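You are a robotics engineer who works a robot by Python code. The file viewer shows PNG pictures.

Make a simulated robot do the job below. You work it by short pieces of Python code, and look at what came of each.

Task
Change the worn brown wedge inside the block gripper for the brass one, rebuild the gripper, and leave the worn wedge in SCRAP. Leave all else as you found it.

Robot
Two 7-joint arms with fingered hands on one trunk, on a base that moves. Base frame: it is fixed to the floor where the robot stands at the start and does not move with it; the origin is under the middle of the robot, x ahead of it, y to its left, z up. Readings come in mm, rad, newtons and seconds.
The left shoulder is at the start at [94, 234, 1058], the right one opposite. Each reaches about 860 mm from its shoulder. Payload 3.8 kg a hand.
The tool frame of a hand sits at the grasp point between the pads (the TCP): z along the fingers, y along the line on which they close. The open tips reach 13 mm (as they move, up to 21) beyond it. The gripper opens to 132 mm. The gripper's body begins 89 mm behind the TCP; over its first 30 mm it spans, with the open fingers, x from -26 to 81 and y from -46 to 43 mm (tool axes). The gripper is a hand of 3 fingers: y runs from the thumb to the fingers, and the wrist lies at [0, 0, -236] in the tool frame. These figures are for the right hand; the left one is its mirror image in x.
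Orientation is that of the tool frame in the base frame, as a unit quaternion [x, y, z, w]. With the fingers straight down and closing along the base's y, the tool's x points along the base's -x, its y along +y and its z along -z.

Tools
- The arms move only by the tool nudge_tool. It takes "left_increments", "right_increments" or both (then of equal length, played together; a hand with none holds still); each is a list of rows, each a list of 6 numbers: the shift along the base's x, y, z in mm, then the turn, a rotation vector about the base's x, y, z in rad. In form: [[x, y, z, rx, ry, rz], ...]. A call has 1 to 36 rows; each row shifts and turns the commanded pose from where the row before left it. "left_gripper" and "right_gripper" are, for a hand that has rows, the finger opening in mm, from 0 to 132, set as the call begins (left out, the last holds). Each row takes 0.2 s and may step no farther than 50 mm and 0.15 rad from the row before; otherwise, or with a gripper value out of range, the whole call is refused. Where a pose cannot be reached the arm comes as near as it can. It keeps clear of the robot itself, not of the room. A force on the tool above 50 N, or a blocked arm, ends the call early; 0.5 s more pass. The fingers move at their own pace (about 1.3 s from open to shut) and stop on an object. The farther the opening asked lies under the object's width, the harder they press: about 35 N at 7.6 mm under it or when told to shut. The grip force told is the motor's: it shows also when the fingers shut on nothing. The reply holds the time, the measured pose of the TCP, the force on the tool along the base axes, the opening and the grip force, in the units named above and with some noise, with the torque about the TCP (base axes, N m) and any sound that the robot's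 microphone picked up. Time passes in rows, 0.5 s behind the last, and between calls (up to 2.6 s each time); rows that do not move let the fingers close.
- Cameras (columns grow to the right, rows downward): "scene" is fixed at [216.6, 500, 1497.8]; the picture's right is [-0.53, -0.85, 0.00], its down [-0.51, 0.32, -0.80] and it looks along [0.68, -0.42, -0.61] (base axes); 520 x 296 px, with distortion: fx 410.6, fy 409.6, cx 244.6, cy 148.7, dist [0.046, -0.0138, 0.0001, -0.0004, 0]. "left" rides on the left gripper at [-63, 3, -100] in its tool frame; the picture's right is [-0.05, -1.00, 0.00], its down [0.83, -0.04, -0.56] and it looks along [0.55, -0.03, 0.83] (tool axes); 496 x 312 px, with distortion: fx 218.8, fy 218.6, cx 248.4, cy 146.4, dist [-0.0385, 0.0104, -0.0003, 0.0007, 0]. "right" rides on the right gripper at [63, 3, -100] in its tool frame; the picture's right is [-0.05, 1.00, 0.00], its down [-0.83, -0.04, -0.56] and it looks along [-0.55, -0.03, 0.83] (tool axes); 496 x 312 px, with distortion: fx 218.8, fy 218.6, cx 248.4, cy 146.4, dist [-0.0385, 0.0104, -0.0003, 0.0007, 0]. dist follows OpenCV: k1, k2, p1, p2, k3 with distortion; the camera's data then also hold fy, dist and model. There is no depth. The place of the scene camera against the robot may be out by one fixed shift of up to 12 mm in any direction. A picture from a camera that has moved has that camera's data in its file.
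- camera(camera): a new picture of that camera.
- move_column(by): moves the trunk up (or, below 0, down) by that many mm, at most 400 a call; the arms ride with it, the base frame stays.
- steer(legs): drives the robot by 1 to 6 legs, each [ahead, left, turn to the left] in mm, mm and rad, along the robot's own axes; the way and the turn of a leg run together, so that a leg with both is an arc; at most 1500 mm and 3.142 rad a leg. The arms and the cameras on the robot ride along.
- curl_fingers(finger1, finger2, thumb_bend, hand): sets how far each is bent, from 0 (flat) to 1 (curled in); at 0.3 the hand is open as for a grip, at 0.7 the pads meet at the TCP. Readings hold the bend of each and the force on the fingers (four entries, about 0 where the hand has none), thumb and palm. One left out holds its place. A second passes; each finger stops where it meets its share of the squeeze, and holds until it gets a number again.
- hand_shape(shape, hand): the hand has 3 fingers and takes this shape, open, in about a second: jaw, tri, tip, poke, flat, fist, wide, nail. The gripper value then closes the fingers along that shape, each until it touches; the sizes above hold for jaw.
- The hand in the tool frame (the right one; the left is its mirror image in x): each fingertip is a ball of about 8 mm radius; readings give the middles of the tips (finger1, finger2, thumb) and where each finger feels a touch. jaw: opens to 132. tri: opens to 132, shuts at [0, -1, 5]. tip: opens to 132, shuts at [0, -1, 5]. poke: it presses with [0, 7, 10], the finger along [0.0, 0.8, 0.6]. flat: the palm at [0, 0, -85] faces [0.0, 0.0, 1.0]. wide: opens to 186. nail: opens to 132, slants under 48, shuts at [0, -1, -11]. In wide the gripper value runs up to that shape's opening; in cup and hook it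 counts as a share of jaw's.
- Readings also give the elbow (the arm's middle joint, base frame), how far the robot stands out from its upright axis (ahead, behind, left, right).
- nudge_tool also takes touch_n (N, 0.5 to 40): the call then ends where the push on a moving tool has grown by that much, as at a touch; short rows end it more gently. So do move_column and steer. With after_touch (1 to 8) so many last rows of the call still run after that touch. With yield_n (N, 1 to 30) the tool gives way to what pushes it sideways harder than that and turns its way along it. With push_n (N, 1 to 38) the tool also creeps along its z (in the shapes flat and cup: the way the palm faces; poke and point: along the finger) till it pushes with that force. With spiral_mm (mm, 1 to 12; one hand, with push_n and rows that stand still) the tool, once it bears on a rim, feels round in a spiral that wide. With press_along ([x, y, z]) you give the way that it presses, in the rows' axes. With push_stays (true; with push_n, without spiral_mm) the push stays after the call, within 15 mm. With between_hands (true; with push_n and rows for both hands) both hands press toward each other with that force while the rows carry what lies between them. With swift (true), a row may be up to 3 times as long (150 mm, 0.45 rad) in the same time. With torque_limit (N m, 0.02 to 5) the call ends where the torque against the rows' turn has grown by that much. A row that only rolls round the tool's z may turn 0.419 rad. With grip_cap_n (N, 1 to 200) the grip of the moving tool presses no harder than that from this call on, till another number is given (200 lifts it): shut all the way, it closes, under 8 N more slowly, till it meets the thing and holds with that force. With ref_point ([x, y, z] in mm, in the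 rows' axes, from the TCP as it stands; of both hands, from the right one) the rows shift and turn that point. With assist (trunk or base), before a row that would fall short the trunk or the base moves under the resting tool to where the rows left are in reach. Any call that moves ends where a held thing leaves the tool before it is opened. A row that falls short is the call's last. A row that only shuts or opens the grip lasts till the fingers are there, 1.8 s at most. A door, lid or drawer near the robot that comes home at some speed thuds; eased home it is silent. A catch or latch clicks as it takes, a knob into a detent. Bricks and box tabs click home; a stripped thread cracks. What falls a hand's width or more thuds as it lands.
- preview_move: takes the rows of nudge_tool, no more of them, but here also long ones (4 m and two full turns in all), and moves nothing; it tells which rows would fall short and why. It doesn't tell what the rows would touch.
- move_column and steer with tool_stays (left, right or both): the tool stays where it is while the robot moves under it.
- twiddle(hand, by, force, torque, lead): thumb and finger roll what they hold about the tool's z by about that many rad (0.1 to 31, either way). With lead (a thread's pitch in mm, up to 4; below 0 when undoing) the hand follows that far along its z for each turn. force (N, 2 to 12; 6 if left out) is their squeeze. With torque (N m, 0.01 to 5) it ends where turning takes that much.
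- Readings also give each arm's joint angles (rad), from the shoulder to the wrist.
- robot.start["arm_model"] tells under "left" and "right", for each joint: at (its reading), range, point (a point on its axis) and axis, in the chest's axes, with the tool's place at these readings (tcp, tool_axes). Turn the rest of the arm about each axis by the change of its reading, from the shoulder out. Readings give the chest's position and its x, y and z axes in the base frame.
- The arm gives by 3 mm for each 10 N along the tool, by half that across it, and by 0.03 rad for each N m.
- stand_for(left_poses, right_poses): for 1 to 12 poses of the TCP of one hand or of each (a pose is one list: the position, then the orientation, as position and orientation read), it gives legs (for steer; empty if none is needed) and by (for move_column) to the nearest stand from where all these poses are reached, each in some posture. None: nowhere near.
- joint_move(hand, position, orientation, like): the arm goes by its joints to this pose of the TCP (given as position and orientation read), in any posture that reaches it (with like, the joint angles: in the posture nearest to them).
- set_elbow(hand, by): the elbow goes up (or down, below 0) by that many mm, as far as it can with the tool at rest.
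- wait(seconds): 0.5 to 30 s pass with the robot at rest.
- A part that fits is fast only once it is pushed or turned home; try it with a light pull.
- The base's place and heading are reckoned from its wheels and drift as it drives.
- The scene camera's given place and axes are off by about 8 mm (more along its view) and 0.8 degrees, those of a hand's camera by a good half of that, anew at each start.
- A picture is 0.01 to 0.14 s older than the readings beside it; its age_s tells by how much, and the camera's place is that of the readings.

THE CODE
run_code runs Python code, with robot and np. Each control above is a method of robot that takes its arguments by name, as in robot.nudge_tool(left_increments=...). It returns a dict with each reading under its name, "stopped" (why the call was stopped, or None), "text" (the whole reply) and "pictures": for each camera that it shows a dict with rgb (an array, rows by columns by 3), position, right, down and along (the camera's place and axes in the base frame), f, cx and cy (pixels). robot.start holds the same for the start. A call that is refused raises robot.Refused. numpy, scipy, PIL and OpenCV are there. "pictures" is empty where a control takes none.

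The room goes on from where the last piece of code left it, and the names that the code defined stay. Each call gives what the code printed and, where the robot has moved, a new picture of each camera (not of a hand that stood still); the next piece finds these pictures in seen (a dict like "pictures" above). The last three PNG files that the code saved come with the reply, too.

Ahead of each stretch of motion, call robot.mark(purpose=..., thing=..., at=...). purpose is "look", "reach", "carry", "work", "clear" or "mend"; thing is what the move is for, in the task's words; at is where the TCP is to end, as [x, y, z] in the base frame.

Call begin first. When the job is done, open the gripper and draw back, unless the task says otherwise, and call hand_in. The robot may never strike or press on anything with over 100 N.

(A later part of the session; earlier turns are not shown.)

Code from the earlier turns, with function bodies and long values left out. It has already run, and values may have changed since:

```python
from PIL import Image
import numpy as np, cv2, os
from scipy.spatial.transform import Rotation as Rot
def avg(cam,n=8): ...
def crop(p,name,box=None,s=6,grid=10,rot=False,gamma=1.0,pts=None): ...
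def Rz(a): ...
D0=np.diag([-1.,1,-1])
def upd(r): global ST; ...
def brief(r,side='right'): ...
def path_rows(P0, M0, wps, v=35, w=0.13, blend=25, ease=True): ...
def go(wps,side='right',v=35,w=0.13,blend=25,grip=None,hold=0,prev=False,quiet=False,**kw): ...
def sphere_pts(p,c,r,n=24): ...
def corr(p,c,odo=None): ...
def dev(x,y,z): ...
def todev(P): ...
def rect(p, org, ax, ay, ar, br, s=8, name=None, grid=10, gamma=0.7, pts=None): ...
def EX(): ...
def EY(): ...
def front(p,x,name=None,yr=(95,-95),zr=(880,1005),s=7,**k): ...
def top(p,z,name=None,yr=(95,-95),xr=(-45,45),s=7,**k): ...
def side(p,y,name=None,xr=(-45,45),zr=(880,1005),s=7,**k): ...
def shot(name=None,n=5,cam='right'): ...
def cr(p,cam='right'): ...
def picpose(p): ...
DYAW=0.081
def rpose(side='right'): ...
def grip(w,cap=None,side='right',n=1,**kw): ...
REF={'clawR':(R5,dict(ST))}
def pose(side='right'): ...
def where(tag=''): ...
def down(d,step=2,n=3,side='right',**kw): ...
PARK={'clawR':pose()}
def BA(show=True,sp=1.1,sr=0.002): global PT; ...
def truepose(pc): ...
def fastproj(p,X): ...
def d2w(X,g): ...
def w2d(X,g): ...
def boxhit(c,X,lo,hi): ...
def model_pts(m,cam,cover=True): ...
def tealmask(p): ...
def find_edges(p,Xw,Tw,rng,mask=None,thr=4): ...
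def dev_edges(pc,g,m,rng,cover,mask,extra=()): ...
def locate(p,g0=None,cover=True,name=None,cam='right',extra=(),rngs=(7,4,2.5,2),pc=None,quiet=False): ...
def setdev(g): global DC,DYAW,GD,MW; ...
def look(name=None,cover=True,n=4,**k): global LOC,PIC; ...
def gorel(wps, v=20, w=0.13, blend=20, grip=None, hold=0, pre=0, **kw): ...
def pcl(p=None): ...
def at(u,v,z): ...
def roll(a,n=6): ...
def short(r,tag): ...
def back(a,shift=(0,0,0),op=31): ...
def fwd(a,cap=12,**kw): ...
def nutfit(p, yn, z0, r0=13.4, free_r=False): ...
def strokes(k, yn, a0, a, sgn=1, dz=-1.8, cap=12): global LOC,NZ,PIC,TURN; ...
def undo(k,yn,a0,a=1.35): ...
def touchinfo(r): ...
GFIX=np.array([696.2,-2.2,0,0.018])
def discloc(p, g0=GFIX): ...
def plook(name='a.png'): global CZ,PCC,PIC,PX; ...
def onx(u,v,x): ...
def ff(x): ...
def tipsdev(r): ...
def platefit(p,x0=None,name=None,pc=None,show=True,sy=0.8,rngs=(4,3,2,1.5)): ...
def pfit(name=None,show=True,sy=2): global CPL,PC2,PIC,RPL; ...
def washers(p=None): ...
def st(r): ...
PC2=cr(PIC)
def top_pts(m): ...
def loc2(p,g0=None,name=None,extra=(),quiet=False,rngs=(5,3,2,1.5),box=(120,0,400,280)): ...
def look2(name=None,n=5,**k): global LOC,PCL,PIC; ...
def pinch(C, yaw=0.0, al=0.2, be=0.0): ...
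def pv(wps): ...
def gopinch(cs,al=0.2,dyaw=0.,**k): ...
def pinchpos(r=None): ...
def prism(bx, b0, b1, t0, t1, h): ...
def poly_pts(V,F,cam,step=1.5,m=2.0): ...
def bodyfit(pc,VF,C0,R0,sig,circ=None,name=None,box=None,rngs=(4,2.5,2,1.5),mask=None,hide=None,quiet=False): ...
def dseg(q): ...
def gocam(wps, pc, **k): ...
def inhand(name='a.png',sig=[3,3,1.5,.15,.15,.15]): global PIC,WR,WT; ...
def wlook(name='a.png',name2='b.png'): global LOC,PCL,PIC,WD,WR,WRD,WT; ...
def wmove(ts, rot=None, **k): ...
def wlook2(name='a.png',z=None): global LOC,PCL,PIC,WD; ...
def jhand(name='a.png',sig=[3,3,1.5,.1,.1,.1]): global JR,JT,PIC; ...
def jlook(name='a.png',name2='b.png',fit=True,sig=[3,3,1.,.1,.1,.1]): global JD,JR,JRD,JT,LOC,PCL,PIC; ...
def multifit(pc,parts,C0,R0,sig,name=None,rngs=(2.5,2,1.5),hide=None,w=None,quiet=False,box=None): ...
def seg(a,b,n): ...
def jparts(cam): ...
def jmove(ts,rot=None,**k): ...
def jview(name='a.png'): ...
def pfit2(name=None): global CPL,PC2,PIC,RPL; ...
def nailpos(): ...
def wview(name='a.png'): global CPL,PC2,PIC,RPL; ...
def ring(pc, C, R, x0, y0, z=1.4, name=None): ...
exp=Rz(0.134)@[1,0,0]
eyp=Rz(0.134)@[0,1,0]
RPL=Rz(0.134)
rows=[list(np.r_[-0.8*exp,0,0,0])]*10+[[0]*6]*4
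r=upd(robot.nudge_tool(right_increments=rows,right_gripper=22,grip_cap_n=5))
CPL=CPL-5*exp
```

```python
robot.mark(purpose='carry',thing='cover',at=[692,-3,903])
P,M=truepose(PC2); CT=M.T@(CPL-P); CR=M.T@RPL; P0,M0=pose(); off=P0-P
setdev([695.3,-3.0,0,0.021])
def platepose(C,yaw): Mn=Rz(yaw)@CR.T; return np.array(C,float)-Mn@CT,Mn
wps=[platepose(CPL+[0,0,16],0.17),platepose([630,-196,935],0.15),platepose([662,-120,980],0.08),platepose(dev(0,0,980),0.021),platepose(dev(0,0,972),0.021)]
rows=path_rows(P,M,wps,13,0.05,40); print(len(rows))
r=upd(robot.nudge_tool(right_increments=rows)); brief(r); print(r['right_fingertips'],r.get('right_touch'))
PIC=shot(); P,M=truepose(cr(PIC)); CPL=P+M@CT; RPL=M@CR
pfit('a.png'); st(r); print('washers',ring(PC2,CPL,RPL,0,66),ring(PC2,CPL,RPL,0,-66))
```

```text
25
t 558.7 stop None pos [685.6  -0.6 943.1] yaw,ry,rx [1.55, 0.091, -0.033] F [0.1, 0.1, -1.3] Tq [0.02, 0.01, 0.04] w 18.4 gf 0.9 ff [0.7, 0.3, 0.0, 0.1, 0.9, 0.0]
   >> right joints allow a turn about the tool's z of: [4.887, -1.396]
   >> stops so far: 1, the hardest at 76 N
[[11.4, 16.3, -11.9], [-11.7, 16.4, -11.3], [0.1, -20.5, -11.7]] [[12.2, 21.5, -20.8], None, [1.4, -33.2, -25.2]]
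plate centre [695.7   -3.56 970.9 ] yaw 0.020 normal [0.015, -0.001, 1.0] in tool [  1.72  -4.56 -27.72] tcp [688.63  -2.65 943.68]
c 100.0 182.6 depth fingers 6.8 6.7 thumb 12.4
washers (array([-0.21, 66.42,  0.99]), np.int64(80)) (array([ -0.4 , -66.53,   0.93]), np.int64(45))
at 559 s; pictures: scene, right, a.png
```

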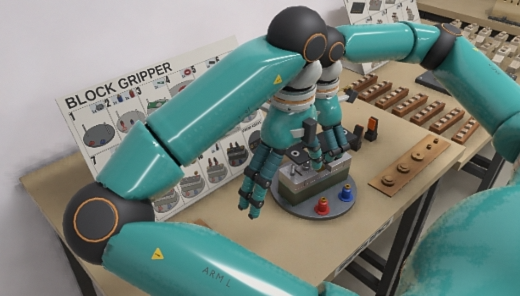

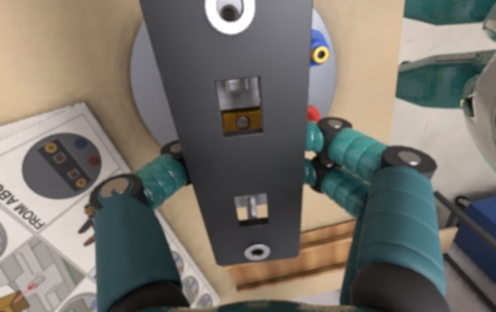

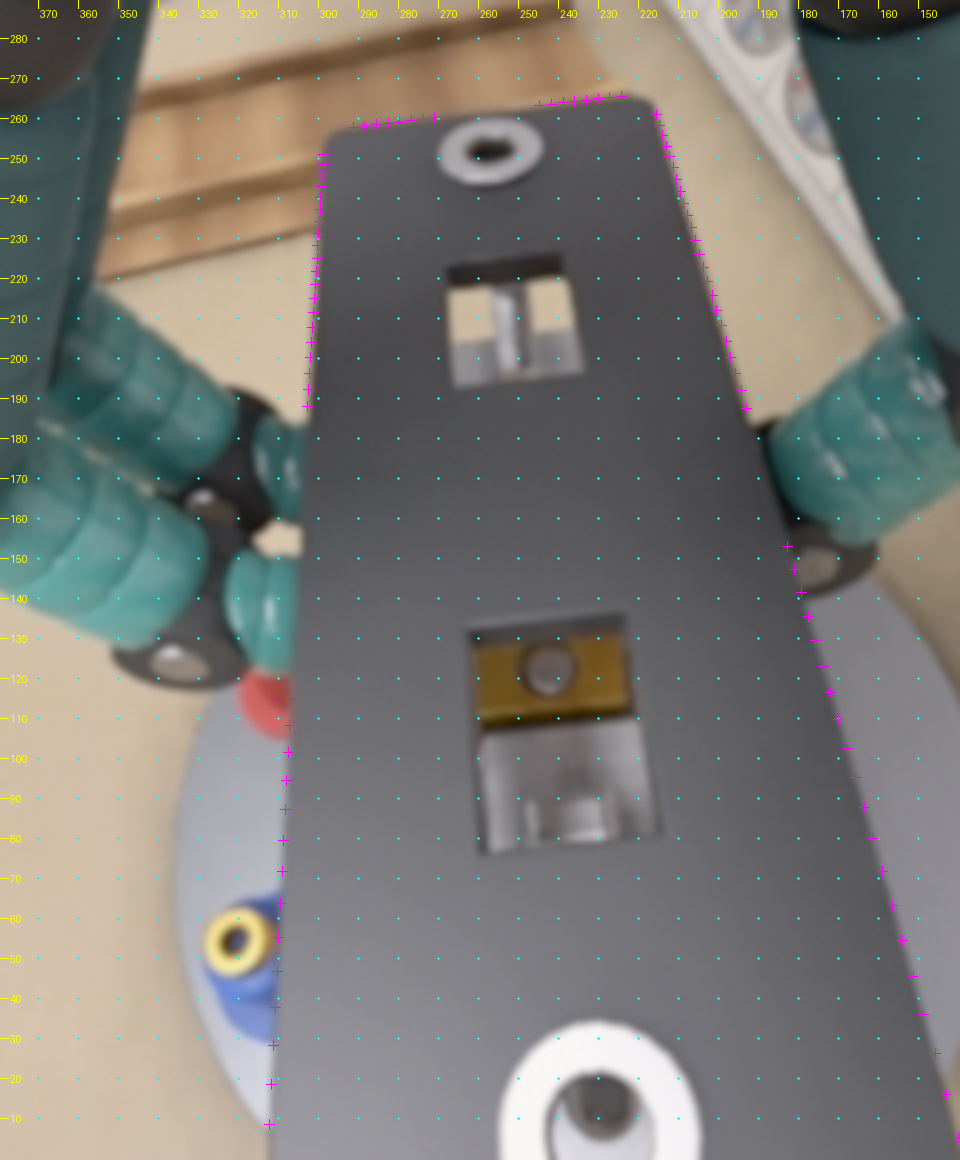

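```python
def through(pc,C,R,name=None):
    ims=[]; yaw=np.arctan2(R[1,0],R[0,0]); a=Rz(yaw)@[0,1,0]; b=Rz(yaw)@[1,0,0]
    for yr,z in(((85,50),931),((18,-17),916.5),((-48,-83),943)):
        ims.append(rect(pc,np.r_[C[:2],z],a,b,yr,(-14,14),s=13,grid=2,gamma=0.75))
    w,h=ims[0].size; I=Image.new('RGB',(3*w,h)); [I.paste(m,(i*w,0)) for i,m in enumerate(ims)]
    if name: I.save(name)
    return I
keep=(PIC,CPL.copy(),RPL.copy(),PC2)
rows_=[]
for k in('cover_off','cover_air'):
    p=REF[k][0]; pc=cr(p); x0=REF[k][1]; setdev(GFIX); x=platefit(p,x0,None,pc=pc,sy=2,show=False); C=dev(*x[:3]); R=Rz(DYAW)@Rot.from_rotvec(x[3:]).as_matrix(); print(k,C,np.round(Rot.from_matrix(R).as_rotvec(),3)); rows_.append(through(pc,C,R))
setdev([695.3,-3.0,0,0.021])
rows_.append(through(PC2,CPL,RPL))
w,h=rows_[0].size; I=Image.new('RGB',(w,3*h)); [I.paste(m,(0,i*h)) for i,m in enumerate(rows_)]; I.save('a.png')
```

```text
cover_off [696.73  -1.73 950.42] [0.   0.04 0.02]
cover_air [696.96  -1.86 973.33] [0.01 0.01 0.02]
at 559 s; pictures: a.png
```

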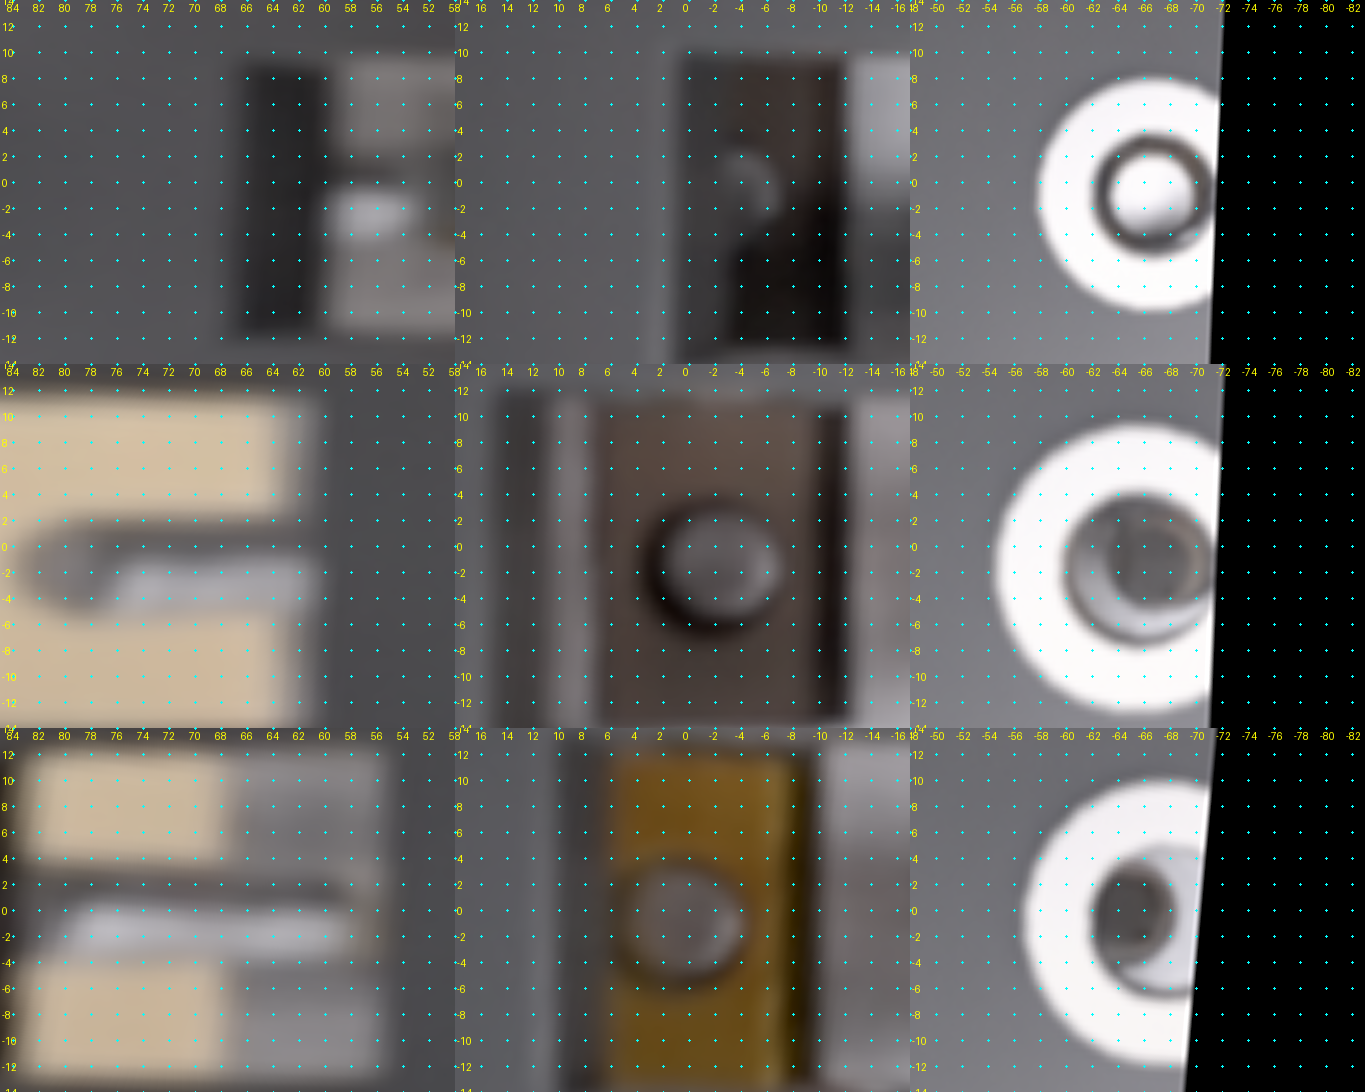

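```python
def cmove(d,rot=(0,0,0),n=6,**k):
    d=Rz(0.021)@np.array(d,float); wt=np.ones(n); 
    if n>=4: wt[0]=.6; wt[-1]=.35; wt[-2]=.7
    wt/=wt.sum(); P,M=truepose(PC2)
    r=upd(robot.nudge_tool(right_increments=[list(map(float,np.r_[d*w,np.array(rot)*w])) for w in wt],ref_point=list(map(float,CPL-P)),**k)); brief(r); return r
def clook(r=None):
    global PIC,CPL,RPL,CT,CR
    PIC=shot(); P,M=truepose(cr(PIC)); CPL=P+M@CT; RPL=M@CR
    pfit(); P,M=truepose(PC2); CT=M.T@(CPL-P); CR=M.T@RPL
    if r is not None: st(r)
    I=Image.new('RGB',(w,2*h)); I.paste(rows_[0],(0,0)); I.paste(through(PC2,CPL,RPL),(0,h)); I.save('a.png')
    crop(PIC,'b.png',(150,0,370,290),s=3.5,rot=True,gamma=0.7,grid=0)
P,M=truepose(PC2); CT=M.T@(CPL-P); CR=M.T@RPL
r=cmove((0.5,1.8,-20),(0,-0.012,-0.001),n=9,touch_n=3); clook(r)
```

```text
t 561.0 stop None pos [686.7  -1.2 922.1] yaw,ry,rx [1.548, 0.08, -0.03] F [0.1, -0.8, -2.1] Tq [0.02, 0.02, 0.03] w 18.4 gf 1.1 ff [0.6, 0.2, 0.0, 0.1, 0.7, 0.1]
   >> right joints allow a turn about the tool's z of: [4.712, -1.396]
   >> stops so far: 1, the hardest at 76 N
plate centre [696.95  -2.84 949.23] yaw 0.019 normal [0.018, -0.001, 1.0] in tool [  1.5   -4.63 -27.74] tcp [690.1   -2.09 921.92]
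c 101.3 183.1 depth fingers 6.8 6.7 thumb 12.4
at 561 s; pictures: scene, right, a.png, b.png
```

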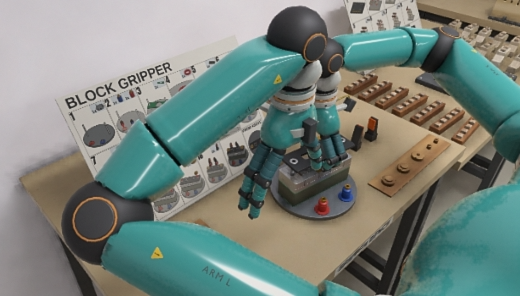

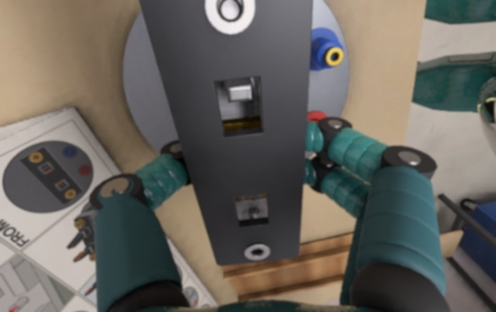

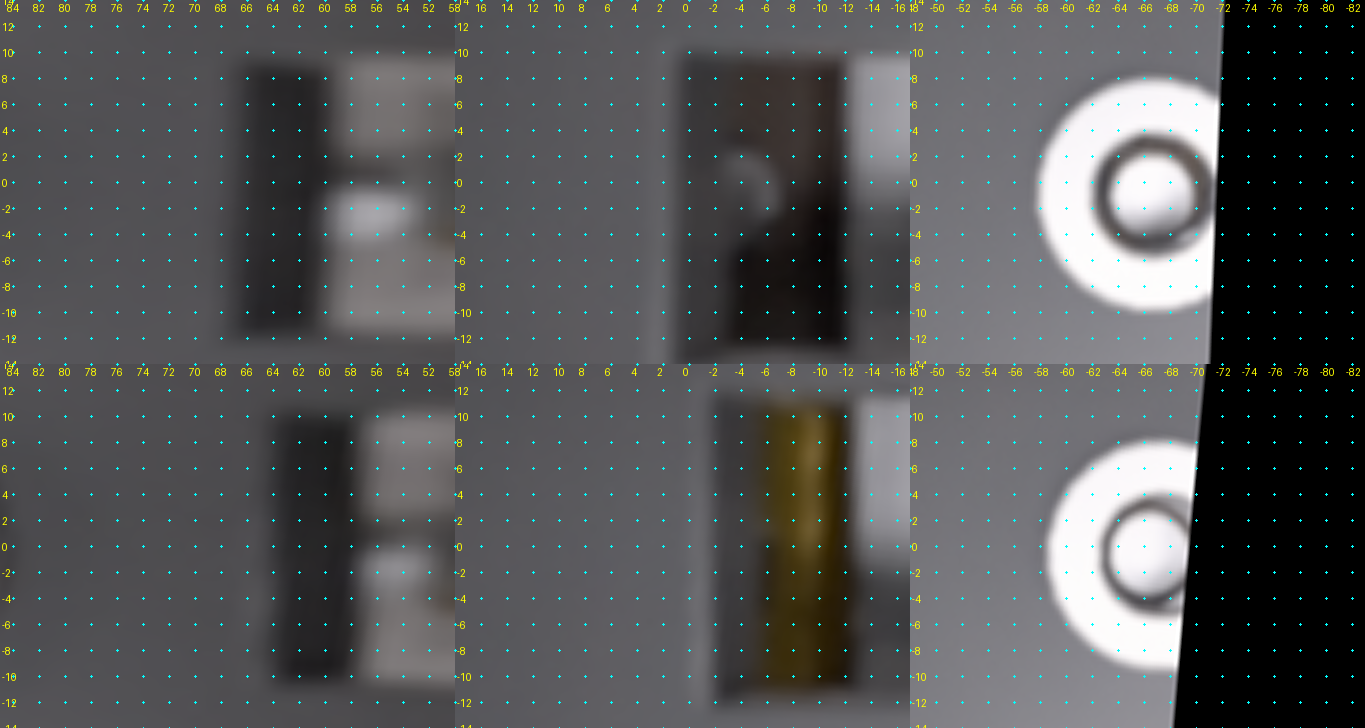

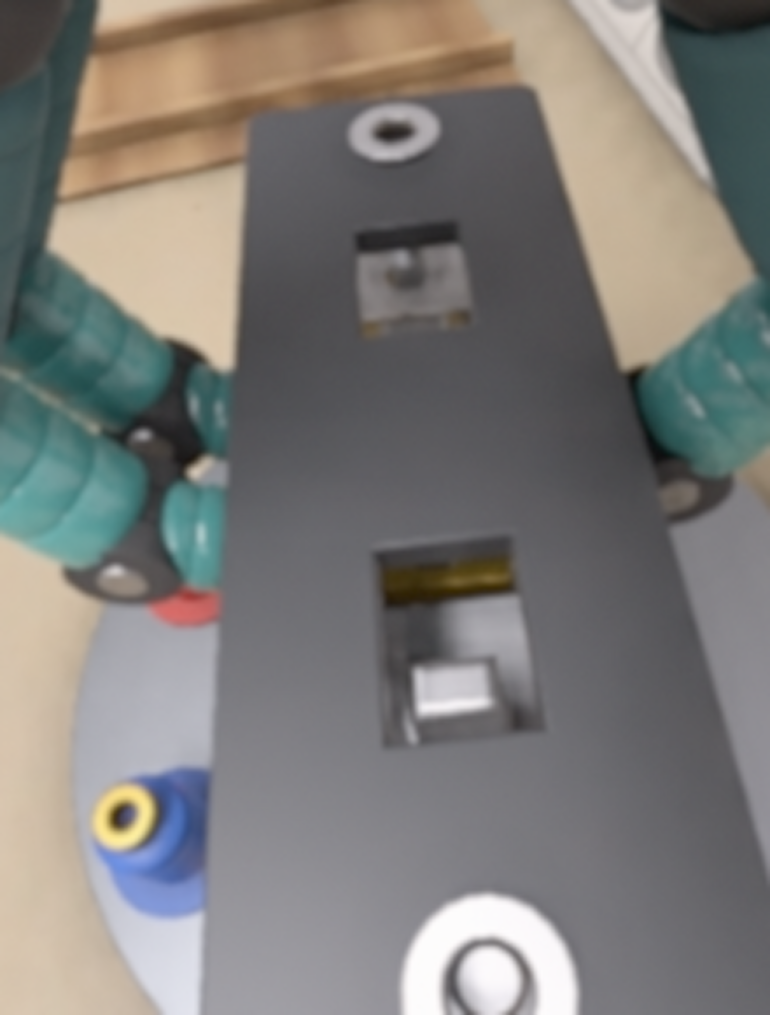

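```python
r=cmove((0.0,0.2,-5.5),n=6,touch_n=3); print(r.get('right_touch')); clook(r)
```

```text
t 562.6 stop None pos [688.5  -2.1 917.2] yaw,ry,rx [1.548, 0.081, -0.029] F [-0.6, 0.1, -1.1] Tq [-0.01, -0.01, 0.0] w 18.4 gf 0.7 ff [0.4, 0.3, 0.0, 0.0, 0.7, 0.0]
   >> right joints allow a turn about the tool's z of: [4.712, -1.396]
   >> stops so far: 1, the hardest at 76 N
[[11.6, 23.7, -19.9], [-12.1, 23.5, -21.2], [0.0, -32.0, -24.1]]
plate centre [696.62  -2.06 946.57] yaw 0.016 normal [0.015, 0.005, 1.0] in tool [  0.9   -3.83 -27.26] tcp [690.65  -1.87 919.68]
c 101.1 184.0 depth fingers 6.9 7.5 thumb 11.6
at 563 s; pictures: scene, right, a.png, b.png
```

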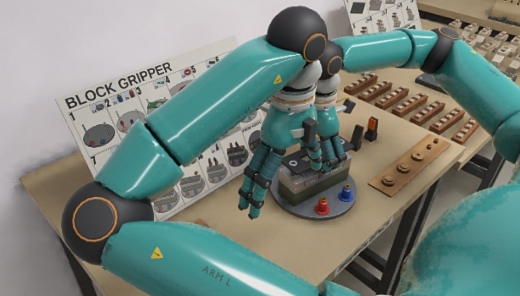

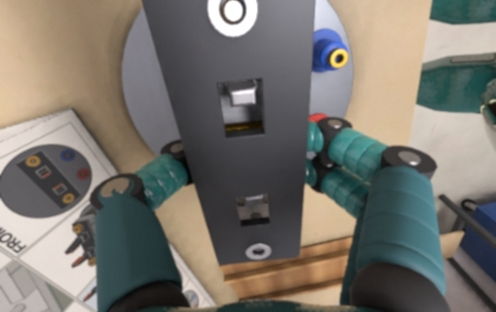

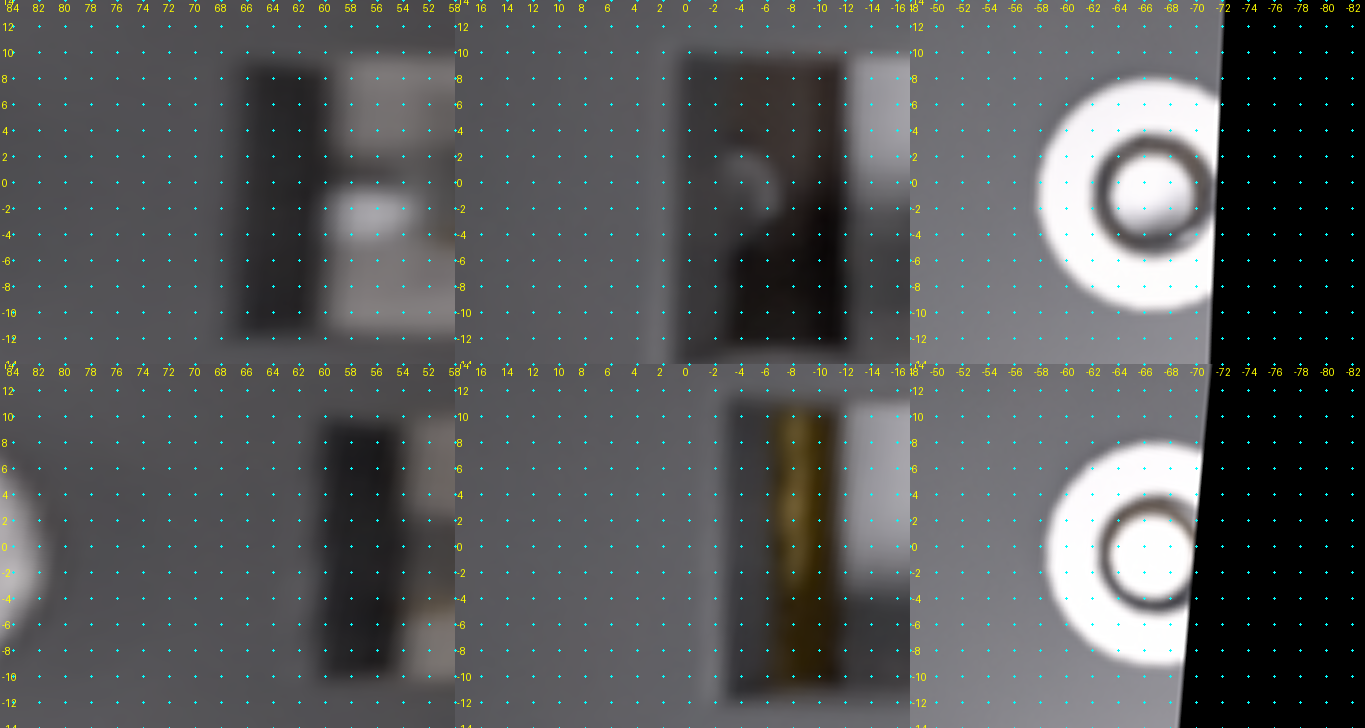

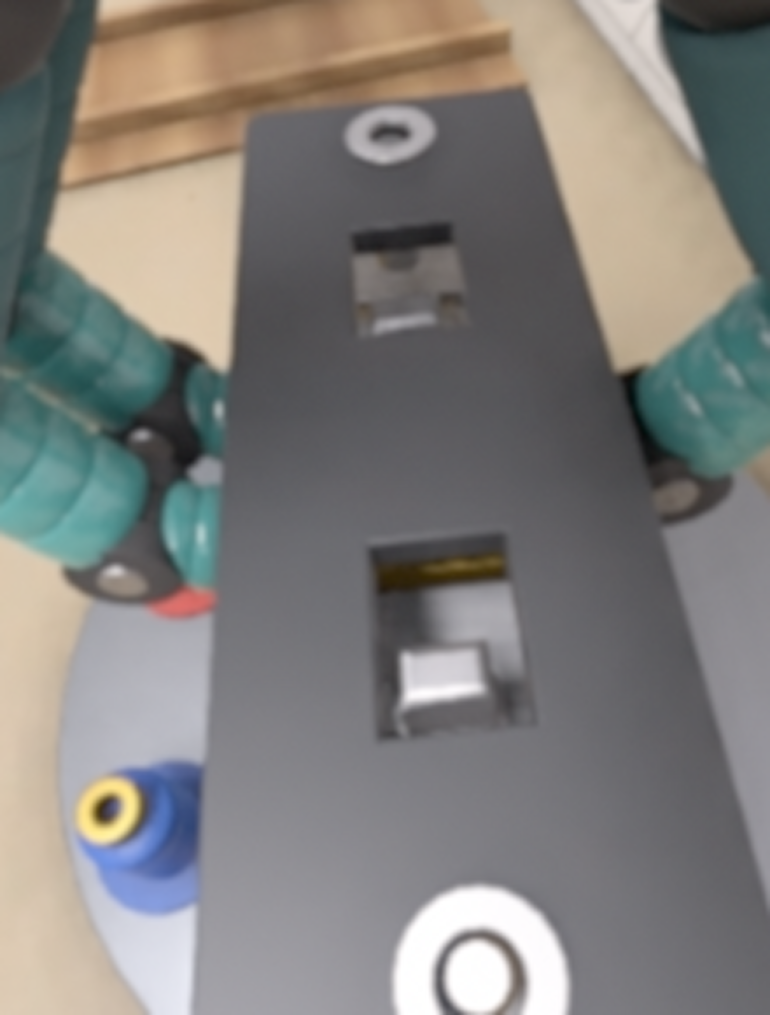

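```python
r=cmove((-0.3,0.2,-2.8),n=3,touch_n=2.5); print(r.get('right_touch'))
rows=[list(np.r_[Rz(0.021)@[0.5,0,-0.5],0,-0.01,0])]*4+[[0,0,-1,0,0,0]]*3
P,M=truepose(PC2)
r=upd(robot.nudge_tool(right_increments=rows,right_gripper=32,touch_n=4,ref_point=[6.,0,20.])); brief(r); print(r['right_fingertips'],r.get('right_touch'))
CT=CT+[0,1.5,2]; CR=Rot.from_rotvec([0,0,0]).as_matrix()@CR; clook(r)
```

```text
t 563.5 stop None pos [686.7  -0.3 915.5] yaw,ry,rx [1.546, 0.081, -0.029] F [-0.9, 0.3, -0.5] Tq [-0.01, 0.0, -0.02] w 19.9 gf 0.4 ff [0.4, 0.2, 0.0, 0.0, 1.4, 0.0]
   >> right joints allow a turn about the tool's z of: [4.712, -1.396]
   >> stops so far: 1, the hardest at 76 N
[[11.8, 24.2, -19.2], None, [-2.0, -22.3, -11.7]]
t 565.2 stop None pos [690.4   1.1 912.3] yaw,ry,rx [1.547, 0.043, -0.033] F [-0.6, 0.7, 2.1] Tq [0.06, 0.0, 0.0] w 30.6 gf 0.2 ff [0.1, 1.3, 0.0, 0.0, 0.1, 0.0]
   >> right joints allow a turn about the tool's z of: [4.887, -1.396]
   >> stops so far: 1, the hardest at 76 N
[[11.7, 24.9, -10.7], [-12.6, 24.1, -12.6], [0.3, -25.5, -11.3]] [None, [-16.2, 20.3, -4.6], None]
plate centre [692.59  -1.73 938.93] yaw 0.019 normal [0.009, -0.065, 0.998] in tool [  1.73  -2.63 -25.98] tcp [688.84  -0.81 913.04]
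c 97.2 184.9 depth fingers 0.3 1.1 thumb 5.3
at 567 s; pictures: scene, right, a.png, b.png
```

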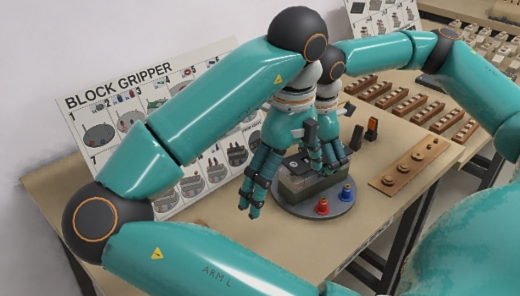

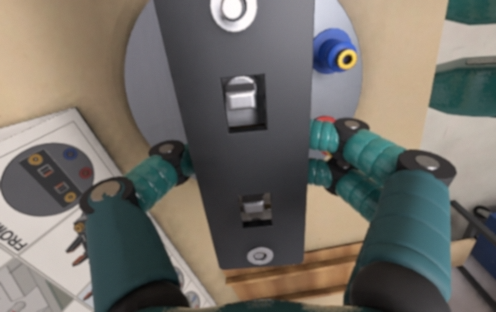

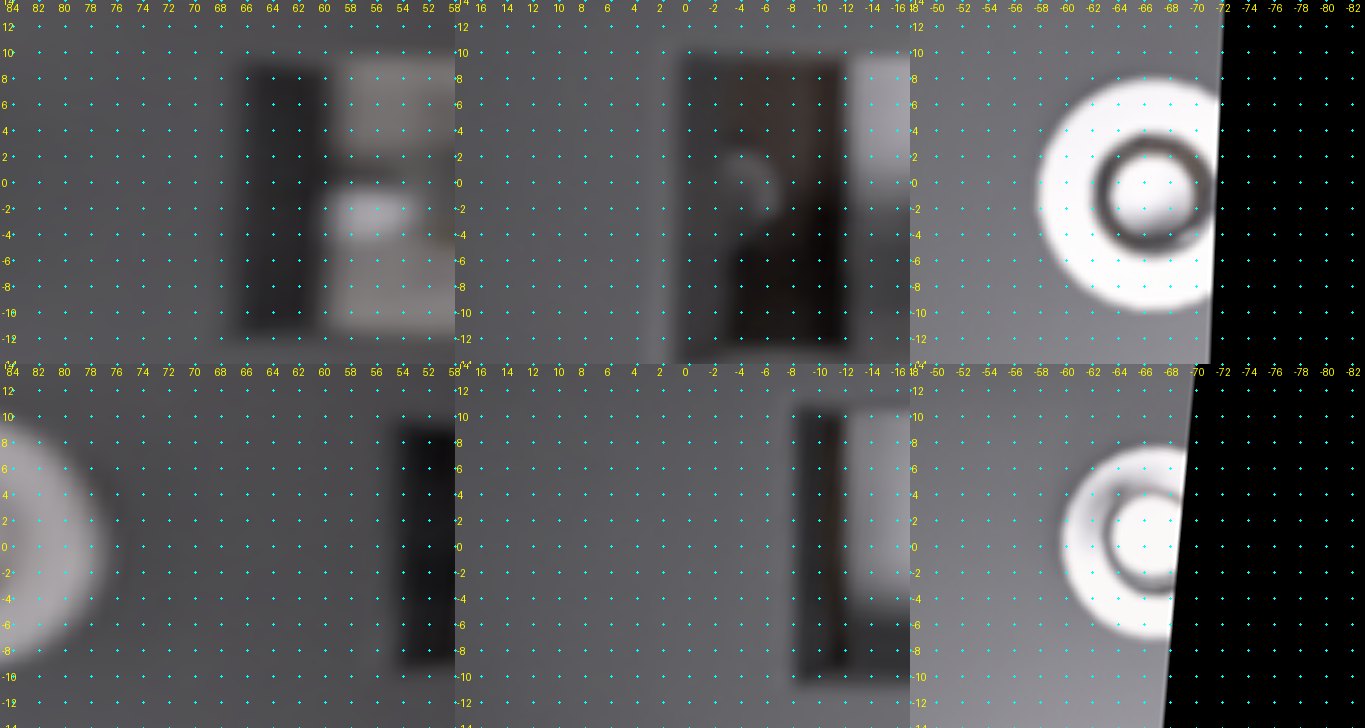

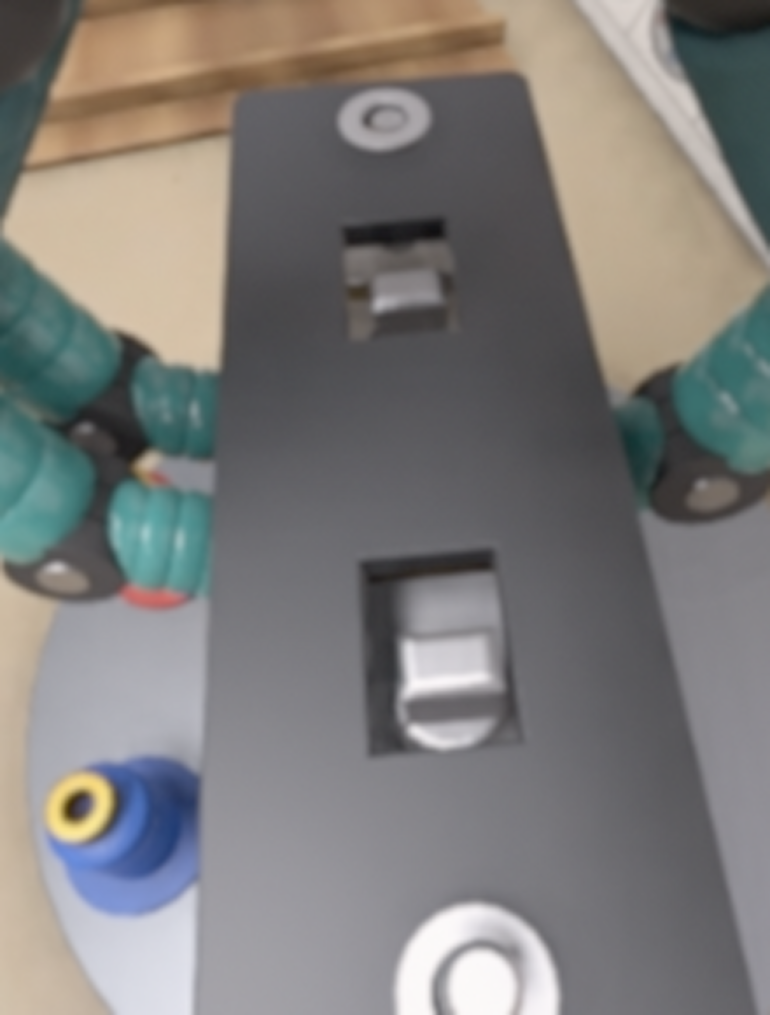

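```python
robot.mark(purpose='clear',thing='cover',at=[692,-3,965])
rows=[[0.8,-1.0,0.3,0,-0.01,0.01],[0.8,-1.0,0.5,0,-0.015,0],[0.8,0,2.5,0,-0.015,0],[0.3,0,3,0,0,0],[0,0,1,0,0,0],[0]*6]
rows[0][3:]=[0.011,-0.01,0]; rows[1][3]=0.011; rows[2][3]=0.011
r=upd(robot.nudge_tool(right_increments=rows,right_gripper=72,grip_cap_n=12)); brief(r); print(r['right_fingertips'],r.get('right_touch'))
PIC=shot(); crop(PIC,'b.png',(130,0,390,290),s=3.5,rot=True,gamma=0.7,grid=0)
ps=avg('scene',8); crop(ps,'c.png',(265,135,365,220),s=9,grid=0)
```

```text
t 568.2 stop None pos [692.7  -2.4 918. ] yaw,ry,rx [1.548, -0.001, 0.001] F [-0.2, 0.0, -0.2] Tq [0.02, 0.0, 0.0] w 71.9 gf 0.0 ff [0.0, 0.1, 0.0, 0.0, 0.0, 0.0]
   >> right joints allow a turn about the tool's z of: [4.538, -1.396]
   >> stops so far: 1, the hardest at 76 N
[[12.3, 44.1, 5.2], [-11.9, 43.3, 5.5], [0.4, -44.6, 4.4]] None
at 568 s; pictures: scene, right, b.png, c.png
```

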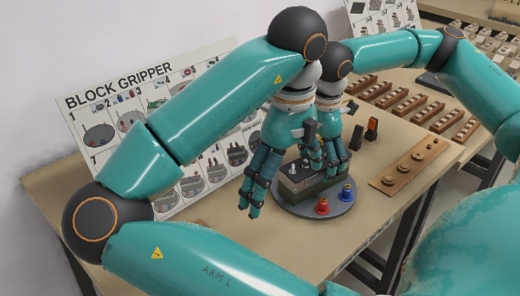

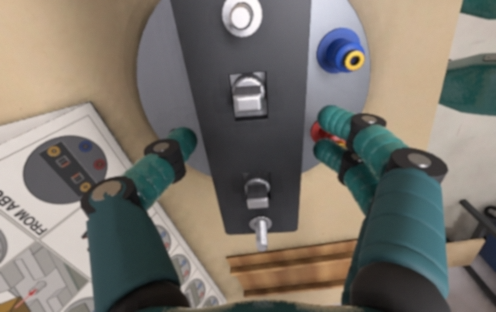

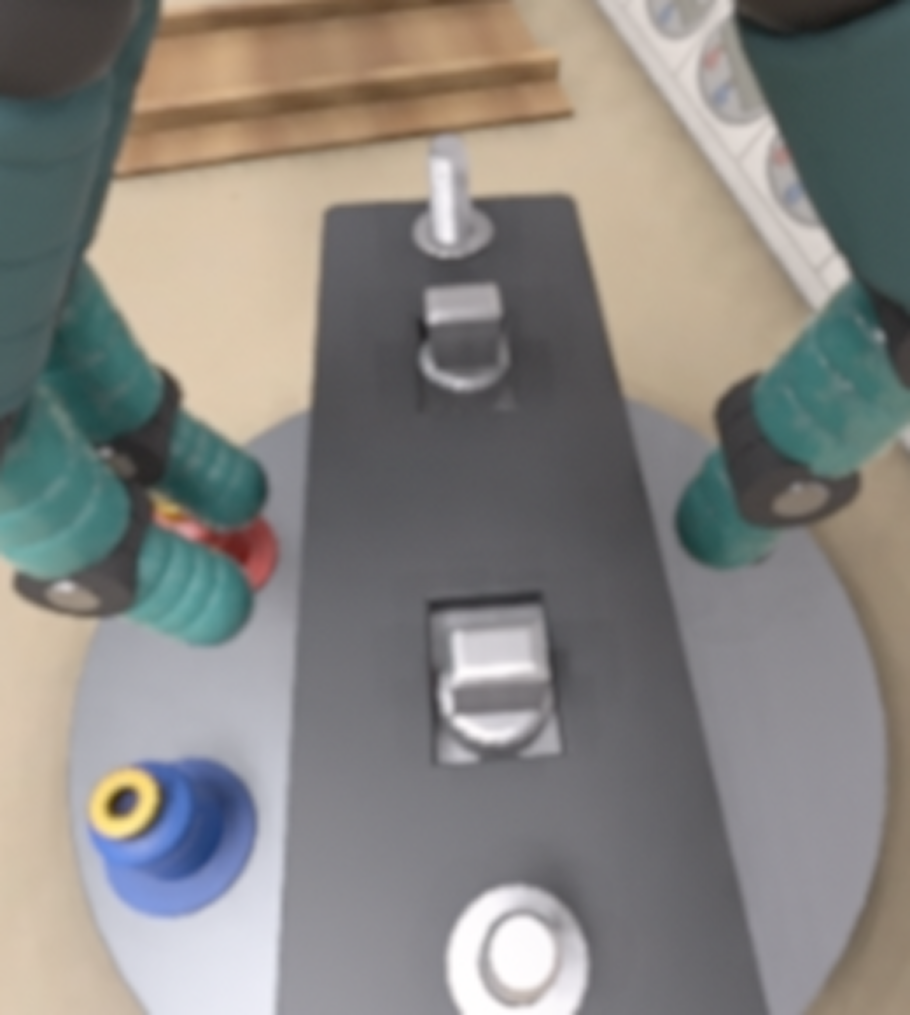

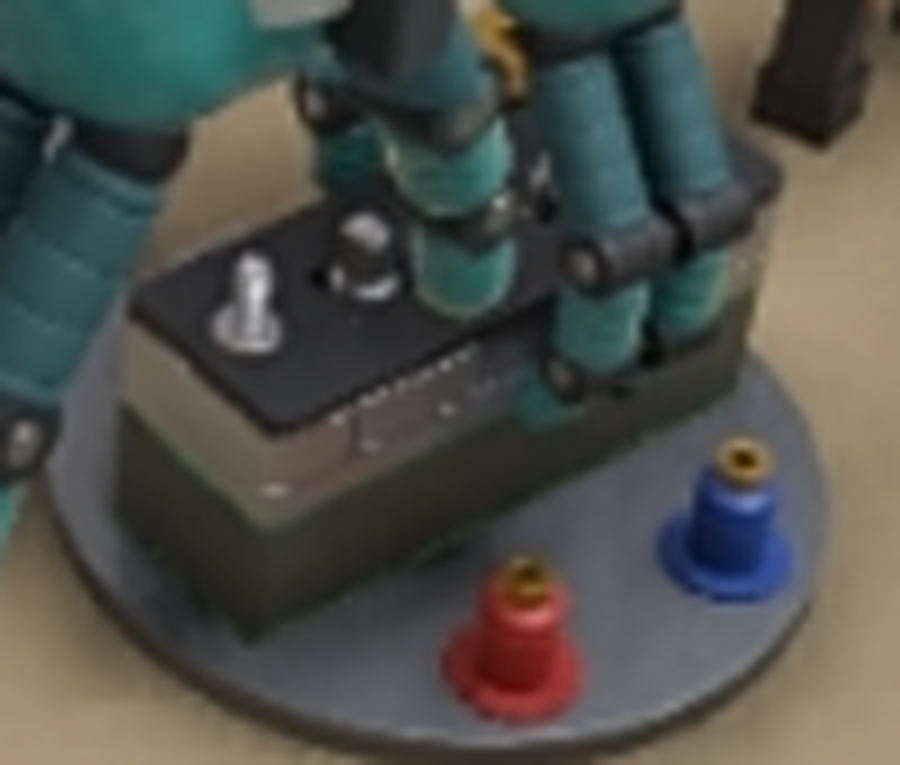

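```python
setdev([695.5,-2.8,0,0.021]); look('a.png')
CPL=dev(0,0,923); RPL=Rz(DYAW); pfit()
top(pcl(),923,'b.png',yr=(90,-80),xr=(-35,35),s=7)
print(PARK.keys(),REF.keys()); print({k:(np.round(v[0],1).tolist(),np.round(Rot.from_matrix(v[1]@D0.T).as_rotvec(),3).tolist()) if isinstance(v,tuple) else v for k,v in PARK.items()})
```

```text
device [696.786, -1.927, 0.003, 0.018] n [40, 78, 2, 0] med res 0.15 | TCP in device [ -1.22  -0.97 917.05] rot [-0.002, 0.0, -0.044]
plate centre [696.79  -1.41 923.1 ] yaw 0.018 normal [0.001, 0.006, 1.0] in tool [-1.53 -1.16 -6.05] tcp [695.59  -2.92 917.06]
dict_keys(['clawR', 'clawL', 'nutR', 'nutL', 'jawL']) dict_keys(['clawR', 'clawR_park', 'clawR_open', 'clawL', 'clawL_park', 'clawL_open', 'nutR_on', 'nutR_off', 'nutR_open', 'nutL_tight', 'nutL_on', 'nutL_off', 'nutL_open', 'cover_pre', 'cover_on', 'cover_off', 'cover_air', 'cover_parked', 'jawL_seat', 'jawL_grip', 'jawL_park', 'wedge_air', 'scrap', 'brass_bench', 'jaw_bench', 'rebuilt_open'])
{'clawR': ([760.6, -250.7, 855.8], [0.004, 0.004, 1.648]), 'clawL': ([755.4, -184.6, 854.0], [-0.001, 0.001, 1.653]), 'nutR': ([747.8, -135.6, 854.1], [0.0, 0.003, 1.595]), 'nutL': ([815.9, -130.1, 854.7], [0.002, 0.003, 1.588]), 'jawL': ([696.4, -151.9, 876.9], [-0.004, -0.002, 0.022])}
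at 568 s; pictures: a.png, b.png
```

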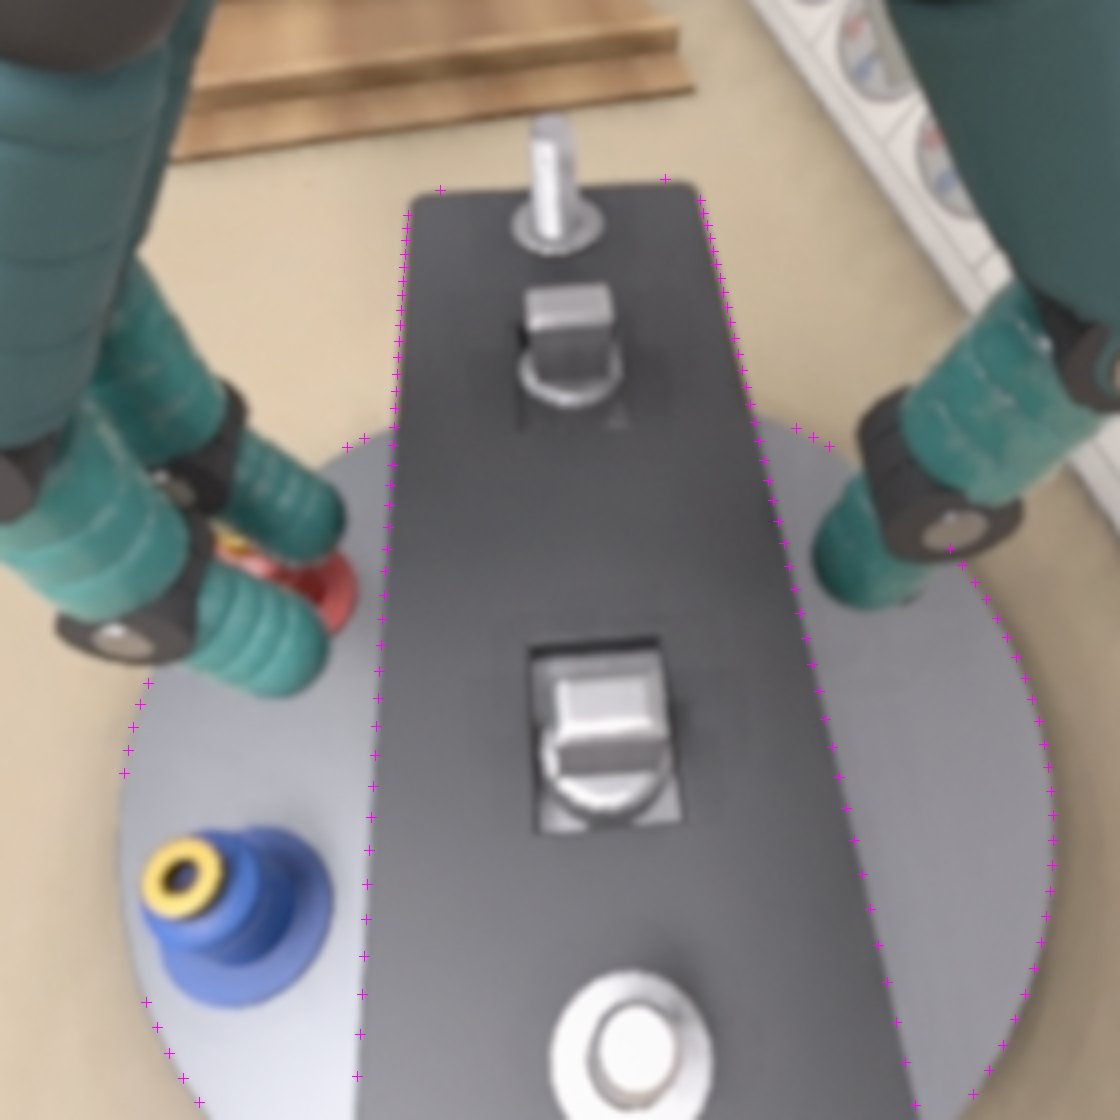

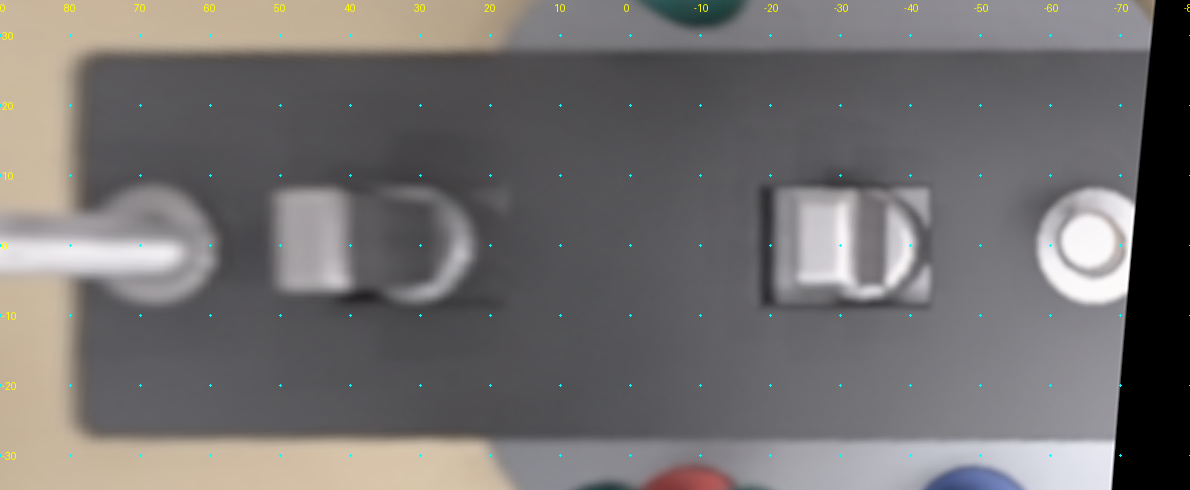

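```python
for k in ['nutR_on','nutR_off','nutR_open','nutL_tight','nutL_on','nutL_off','nutL_open']:
    v=REF[k]; print(k,type(v), [type(a) for a in v] if isinstance(v,tuple) else '')
robot.mark(purpose='reach',thing='right thumb nut',at=[748,-135,854])
P0,M0=pose(); Pn,Mn=PARK['nutR']
r=go([(P0+[0,0,48],None),([715,-70,968],Mn),(Pn+[0,0,105],Mn)],v=26,blend=25)
r=upd(robot.hand_shape(shape='tip',hand='right'))
r=go([(Pn+[0,0,22],Mn)],v=14,grip=38,grip_cap_n=12)
PIC=shot(); crop(PIC,'a.png',(190,50,330,190),s=6,rot=True)
```

```text
nutR_on <class 'tuple'> [<class 'dict'>, <class 'tuple'>]
nutR_off <class 'tuple'> [<class 'dict'>, <class 'tuple'>]
nutR_open <class 'dict'> 
nutL_tight <class 'tuple'> [<class 'dict'>, <class 'tuple'>]
nutL_on <class 'tuple'> [<class 'dict'>, <class 'tuple'>]
nutL_off <class 'tuple'> [<class 'dict'>, <class 'tuple'>]
nutL_open <class 'dict'> 
t 570.4 stop None pos [ 747.  -133.5  960.1] yaw,ry,rx [1.593, 0.003, -0.003] F [-0.4, 0.1, -0.3] Tq [-0.02, 0.04, 0.01] w 71.8 gf 0.1 ff [0.0, 0.1, 0.0, 0.1, 0.0, 0.1]
   >> right joints allow a turn about the tool's z of: [5.061, -1.047]
   >> stops so far: 1, the hardest at 76 N
t 573.3 stop None pos [ 745.7 -135.9  875.7] yaw,ry,rx [1.593, 0.004, -0.004] F [-0.1, -0.9, -0.7] Tq [-0.04, 0.0, -0.01] w 41.2 gf 0.0 ff [0.0, 0.1, 0.1, 0.0, 0.0, 0.1]
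   >> right joints allow a turn about the tool's z of: [4.887, -1.047]
   >> stops so far: 1, the hardest at 76 N
at 573 s; pictures: scene, right, a.png
```

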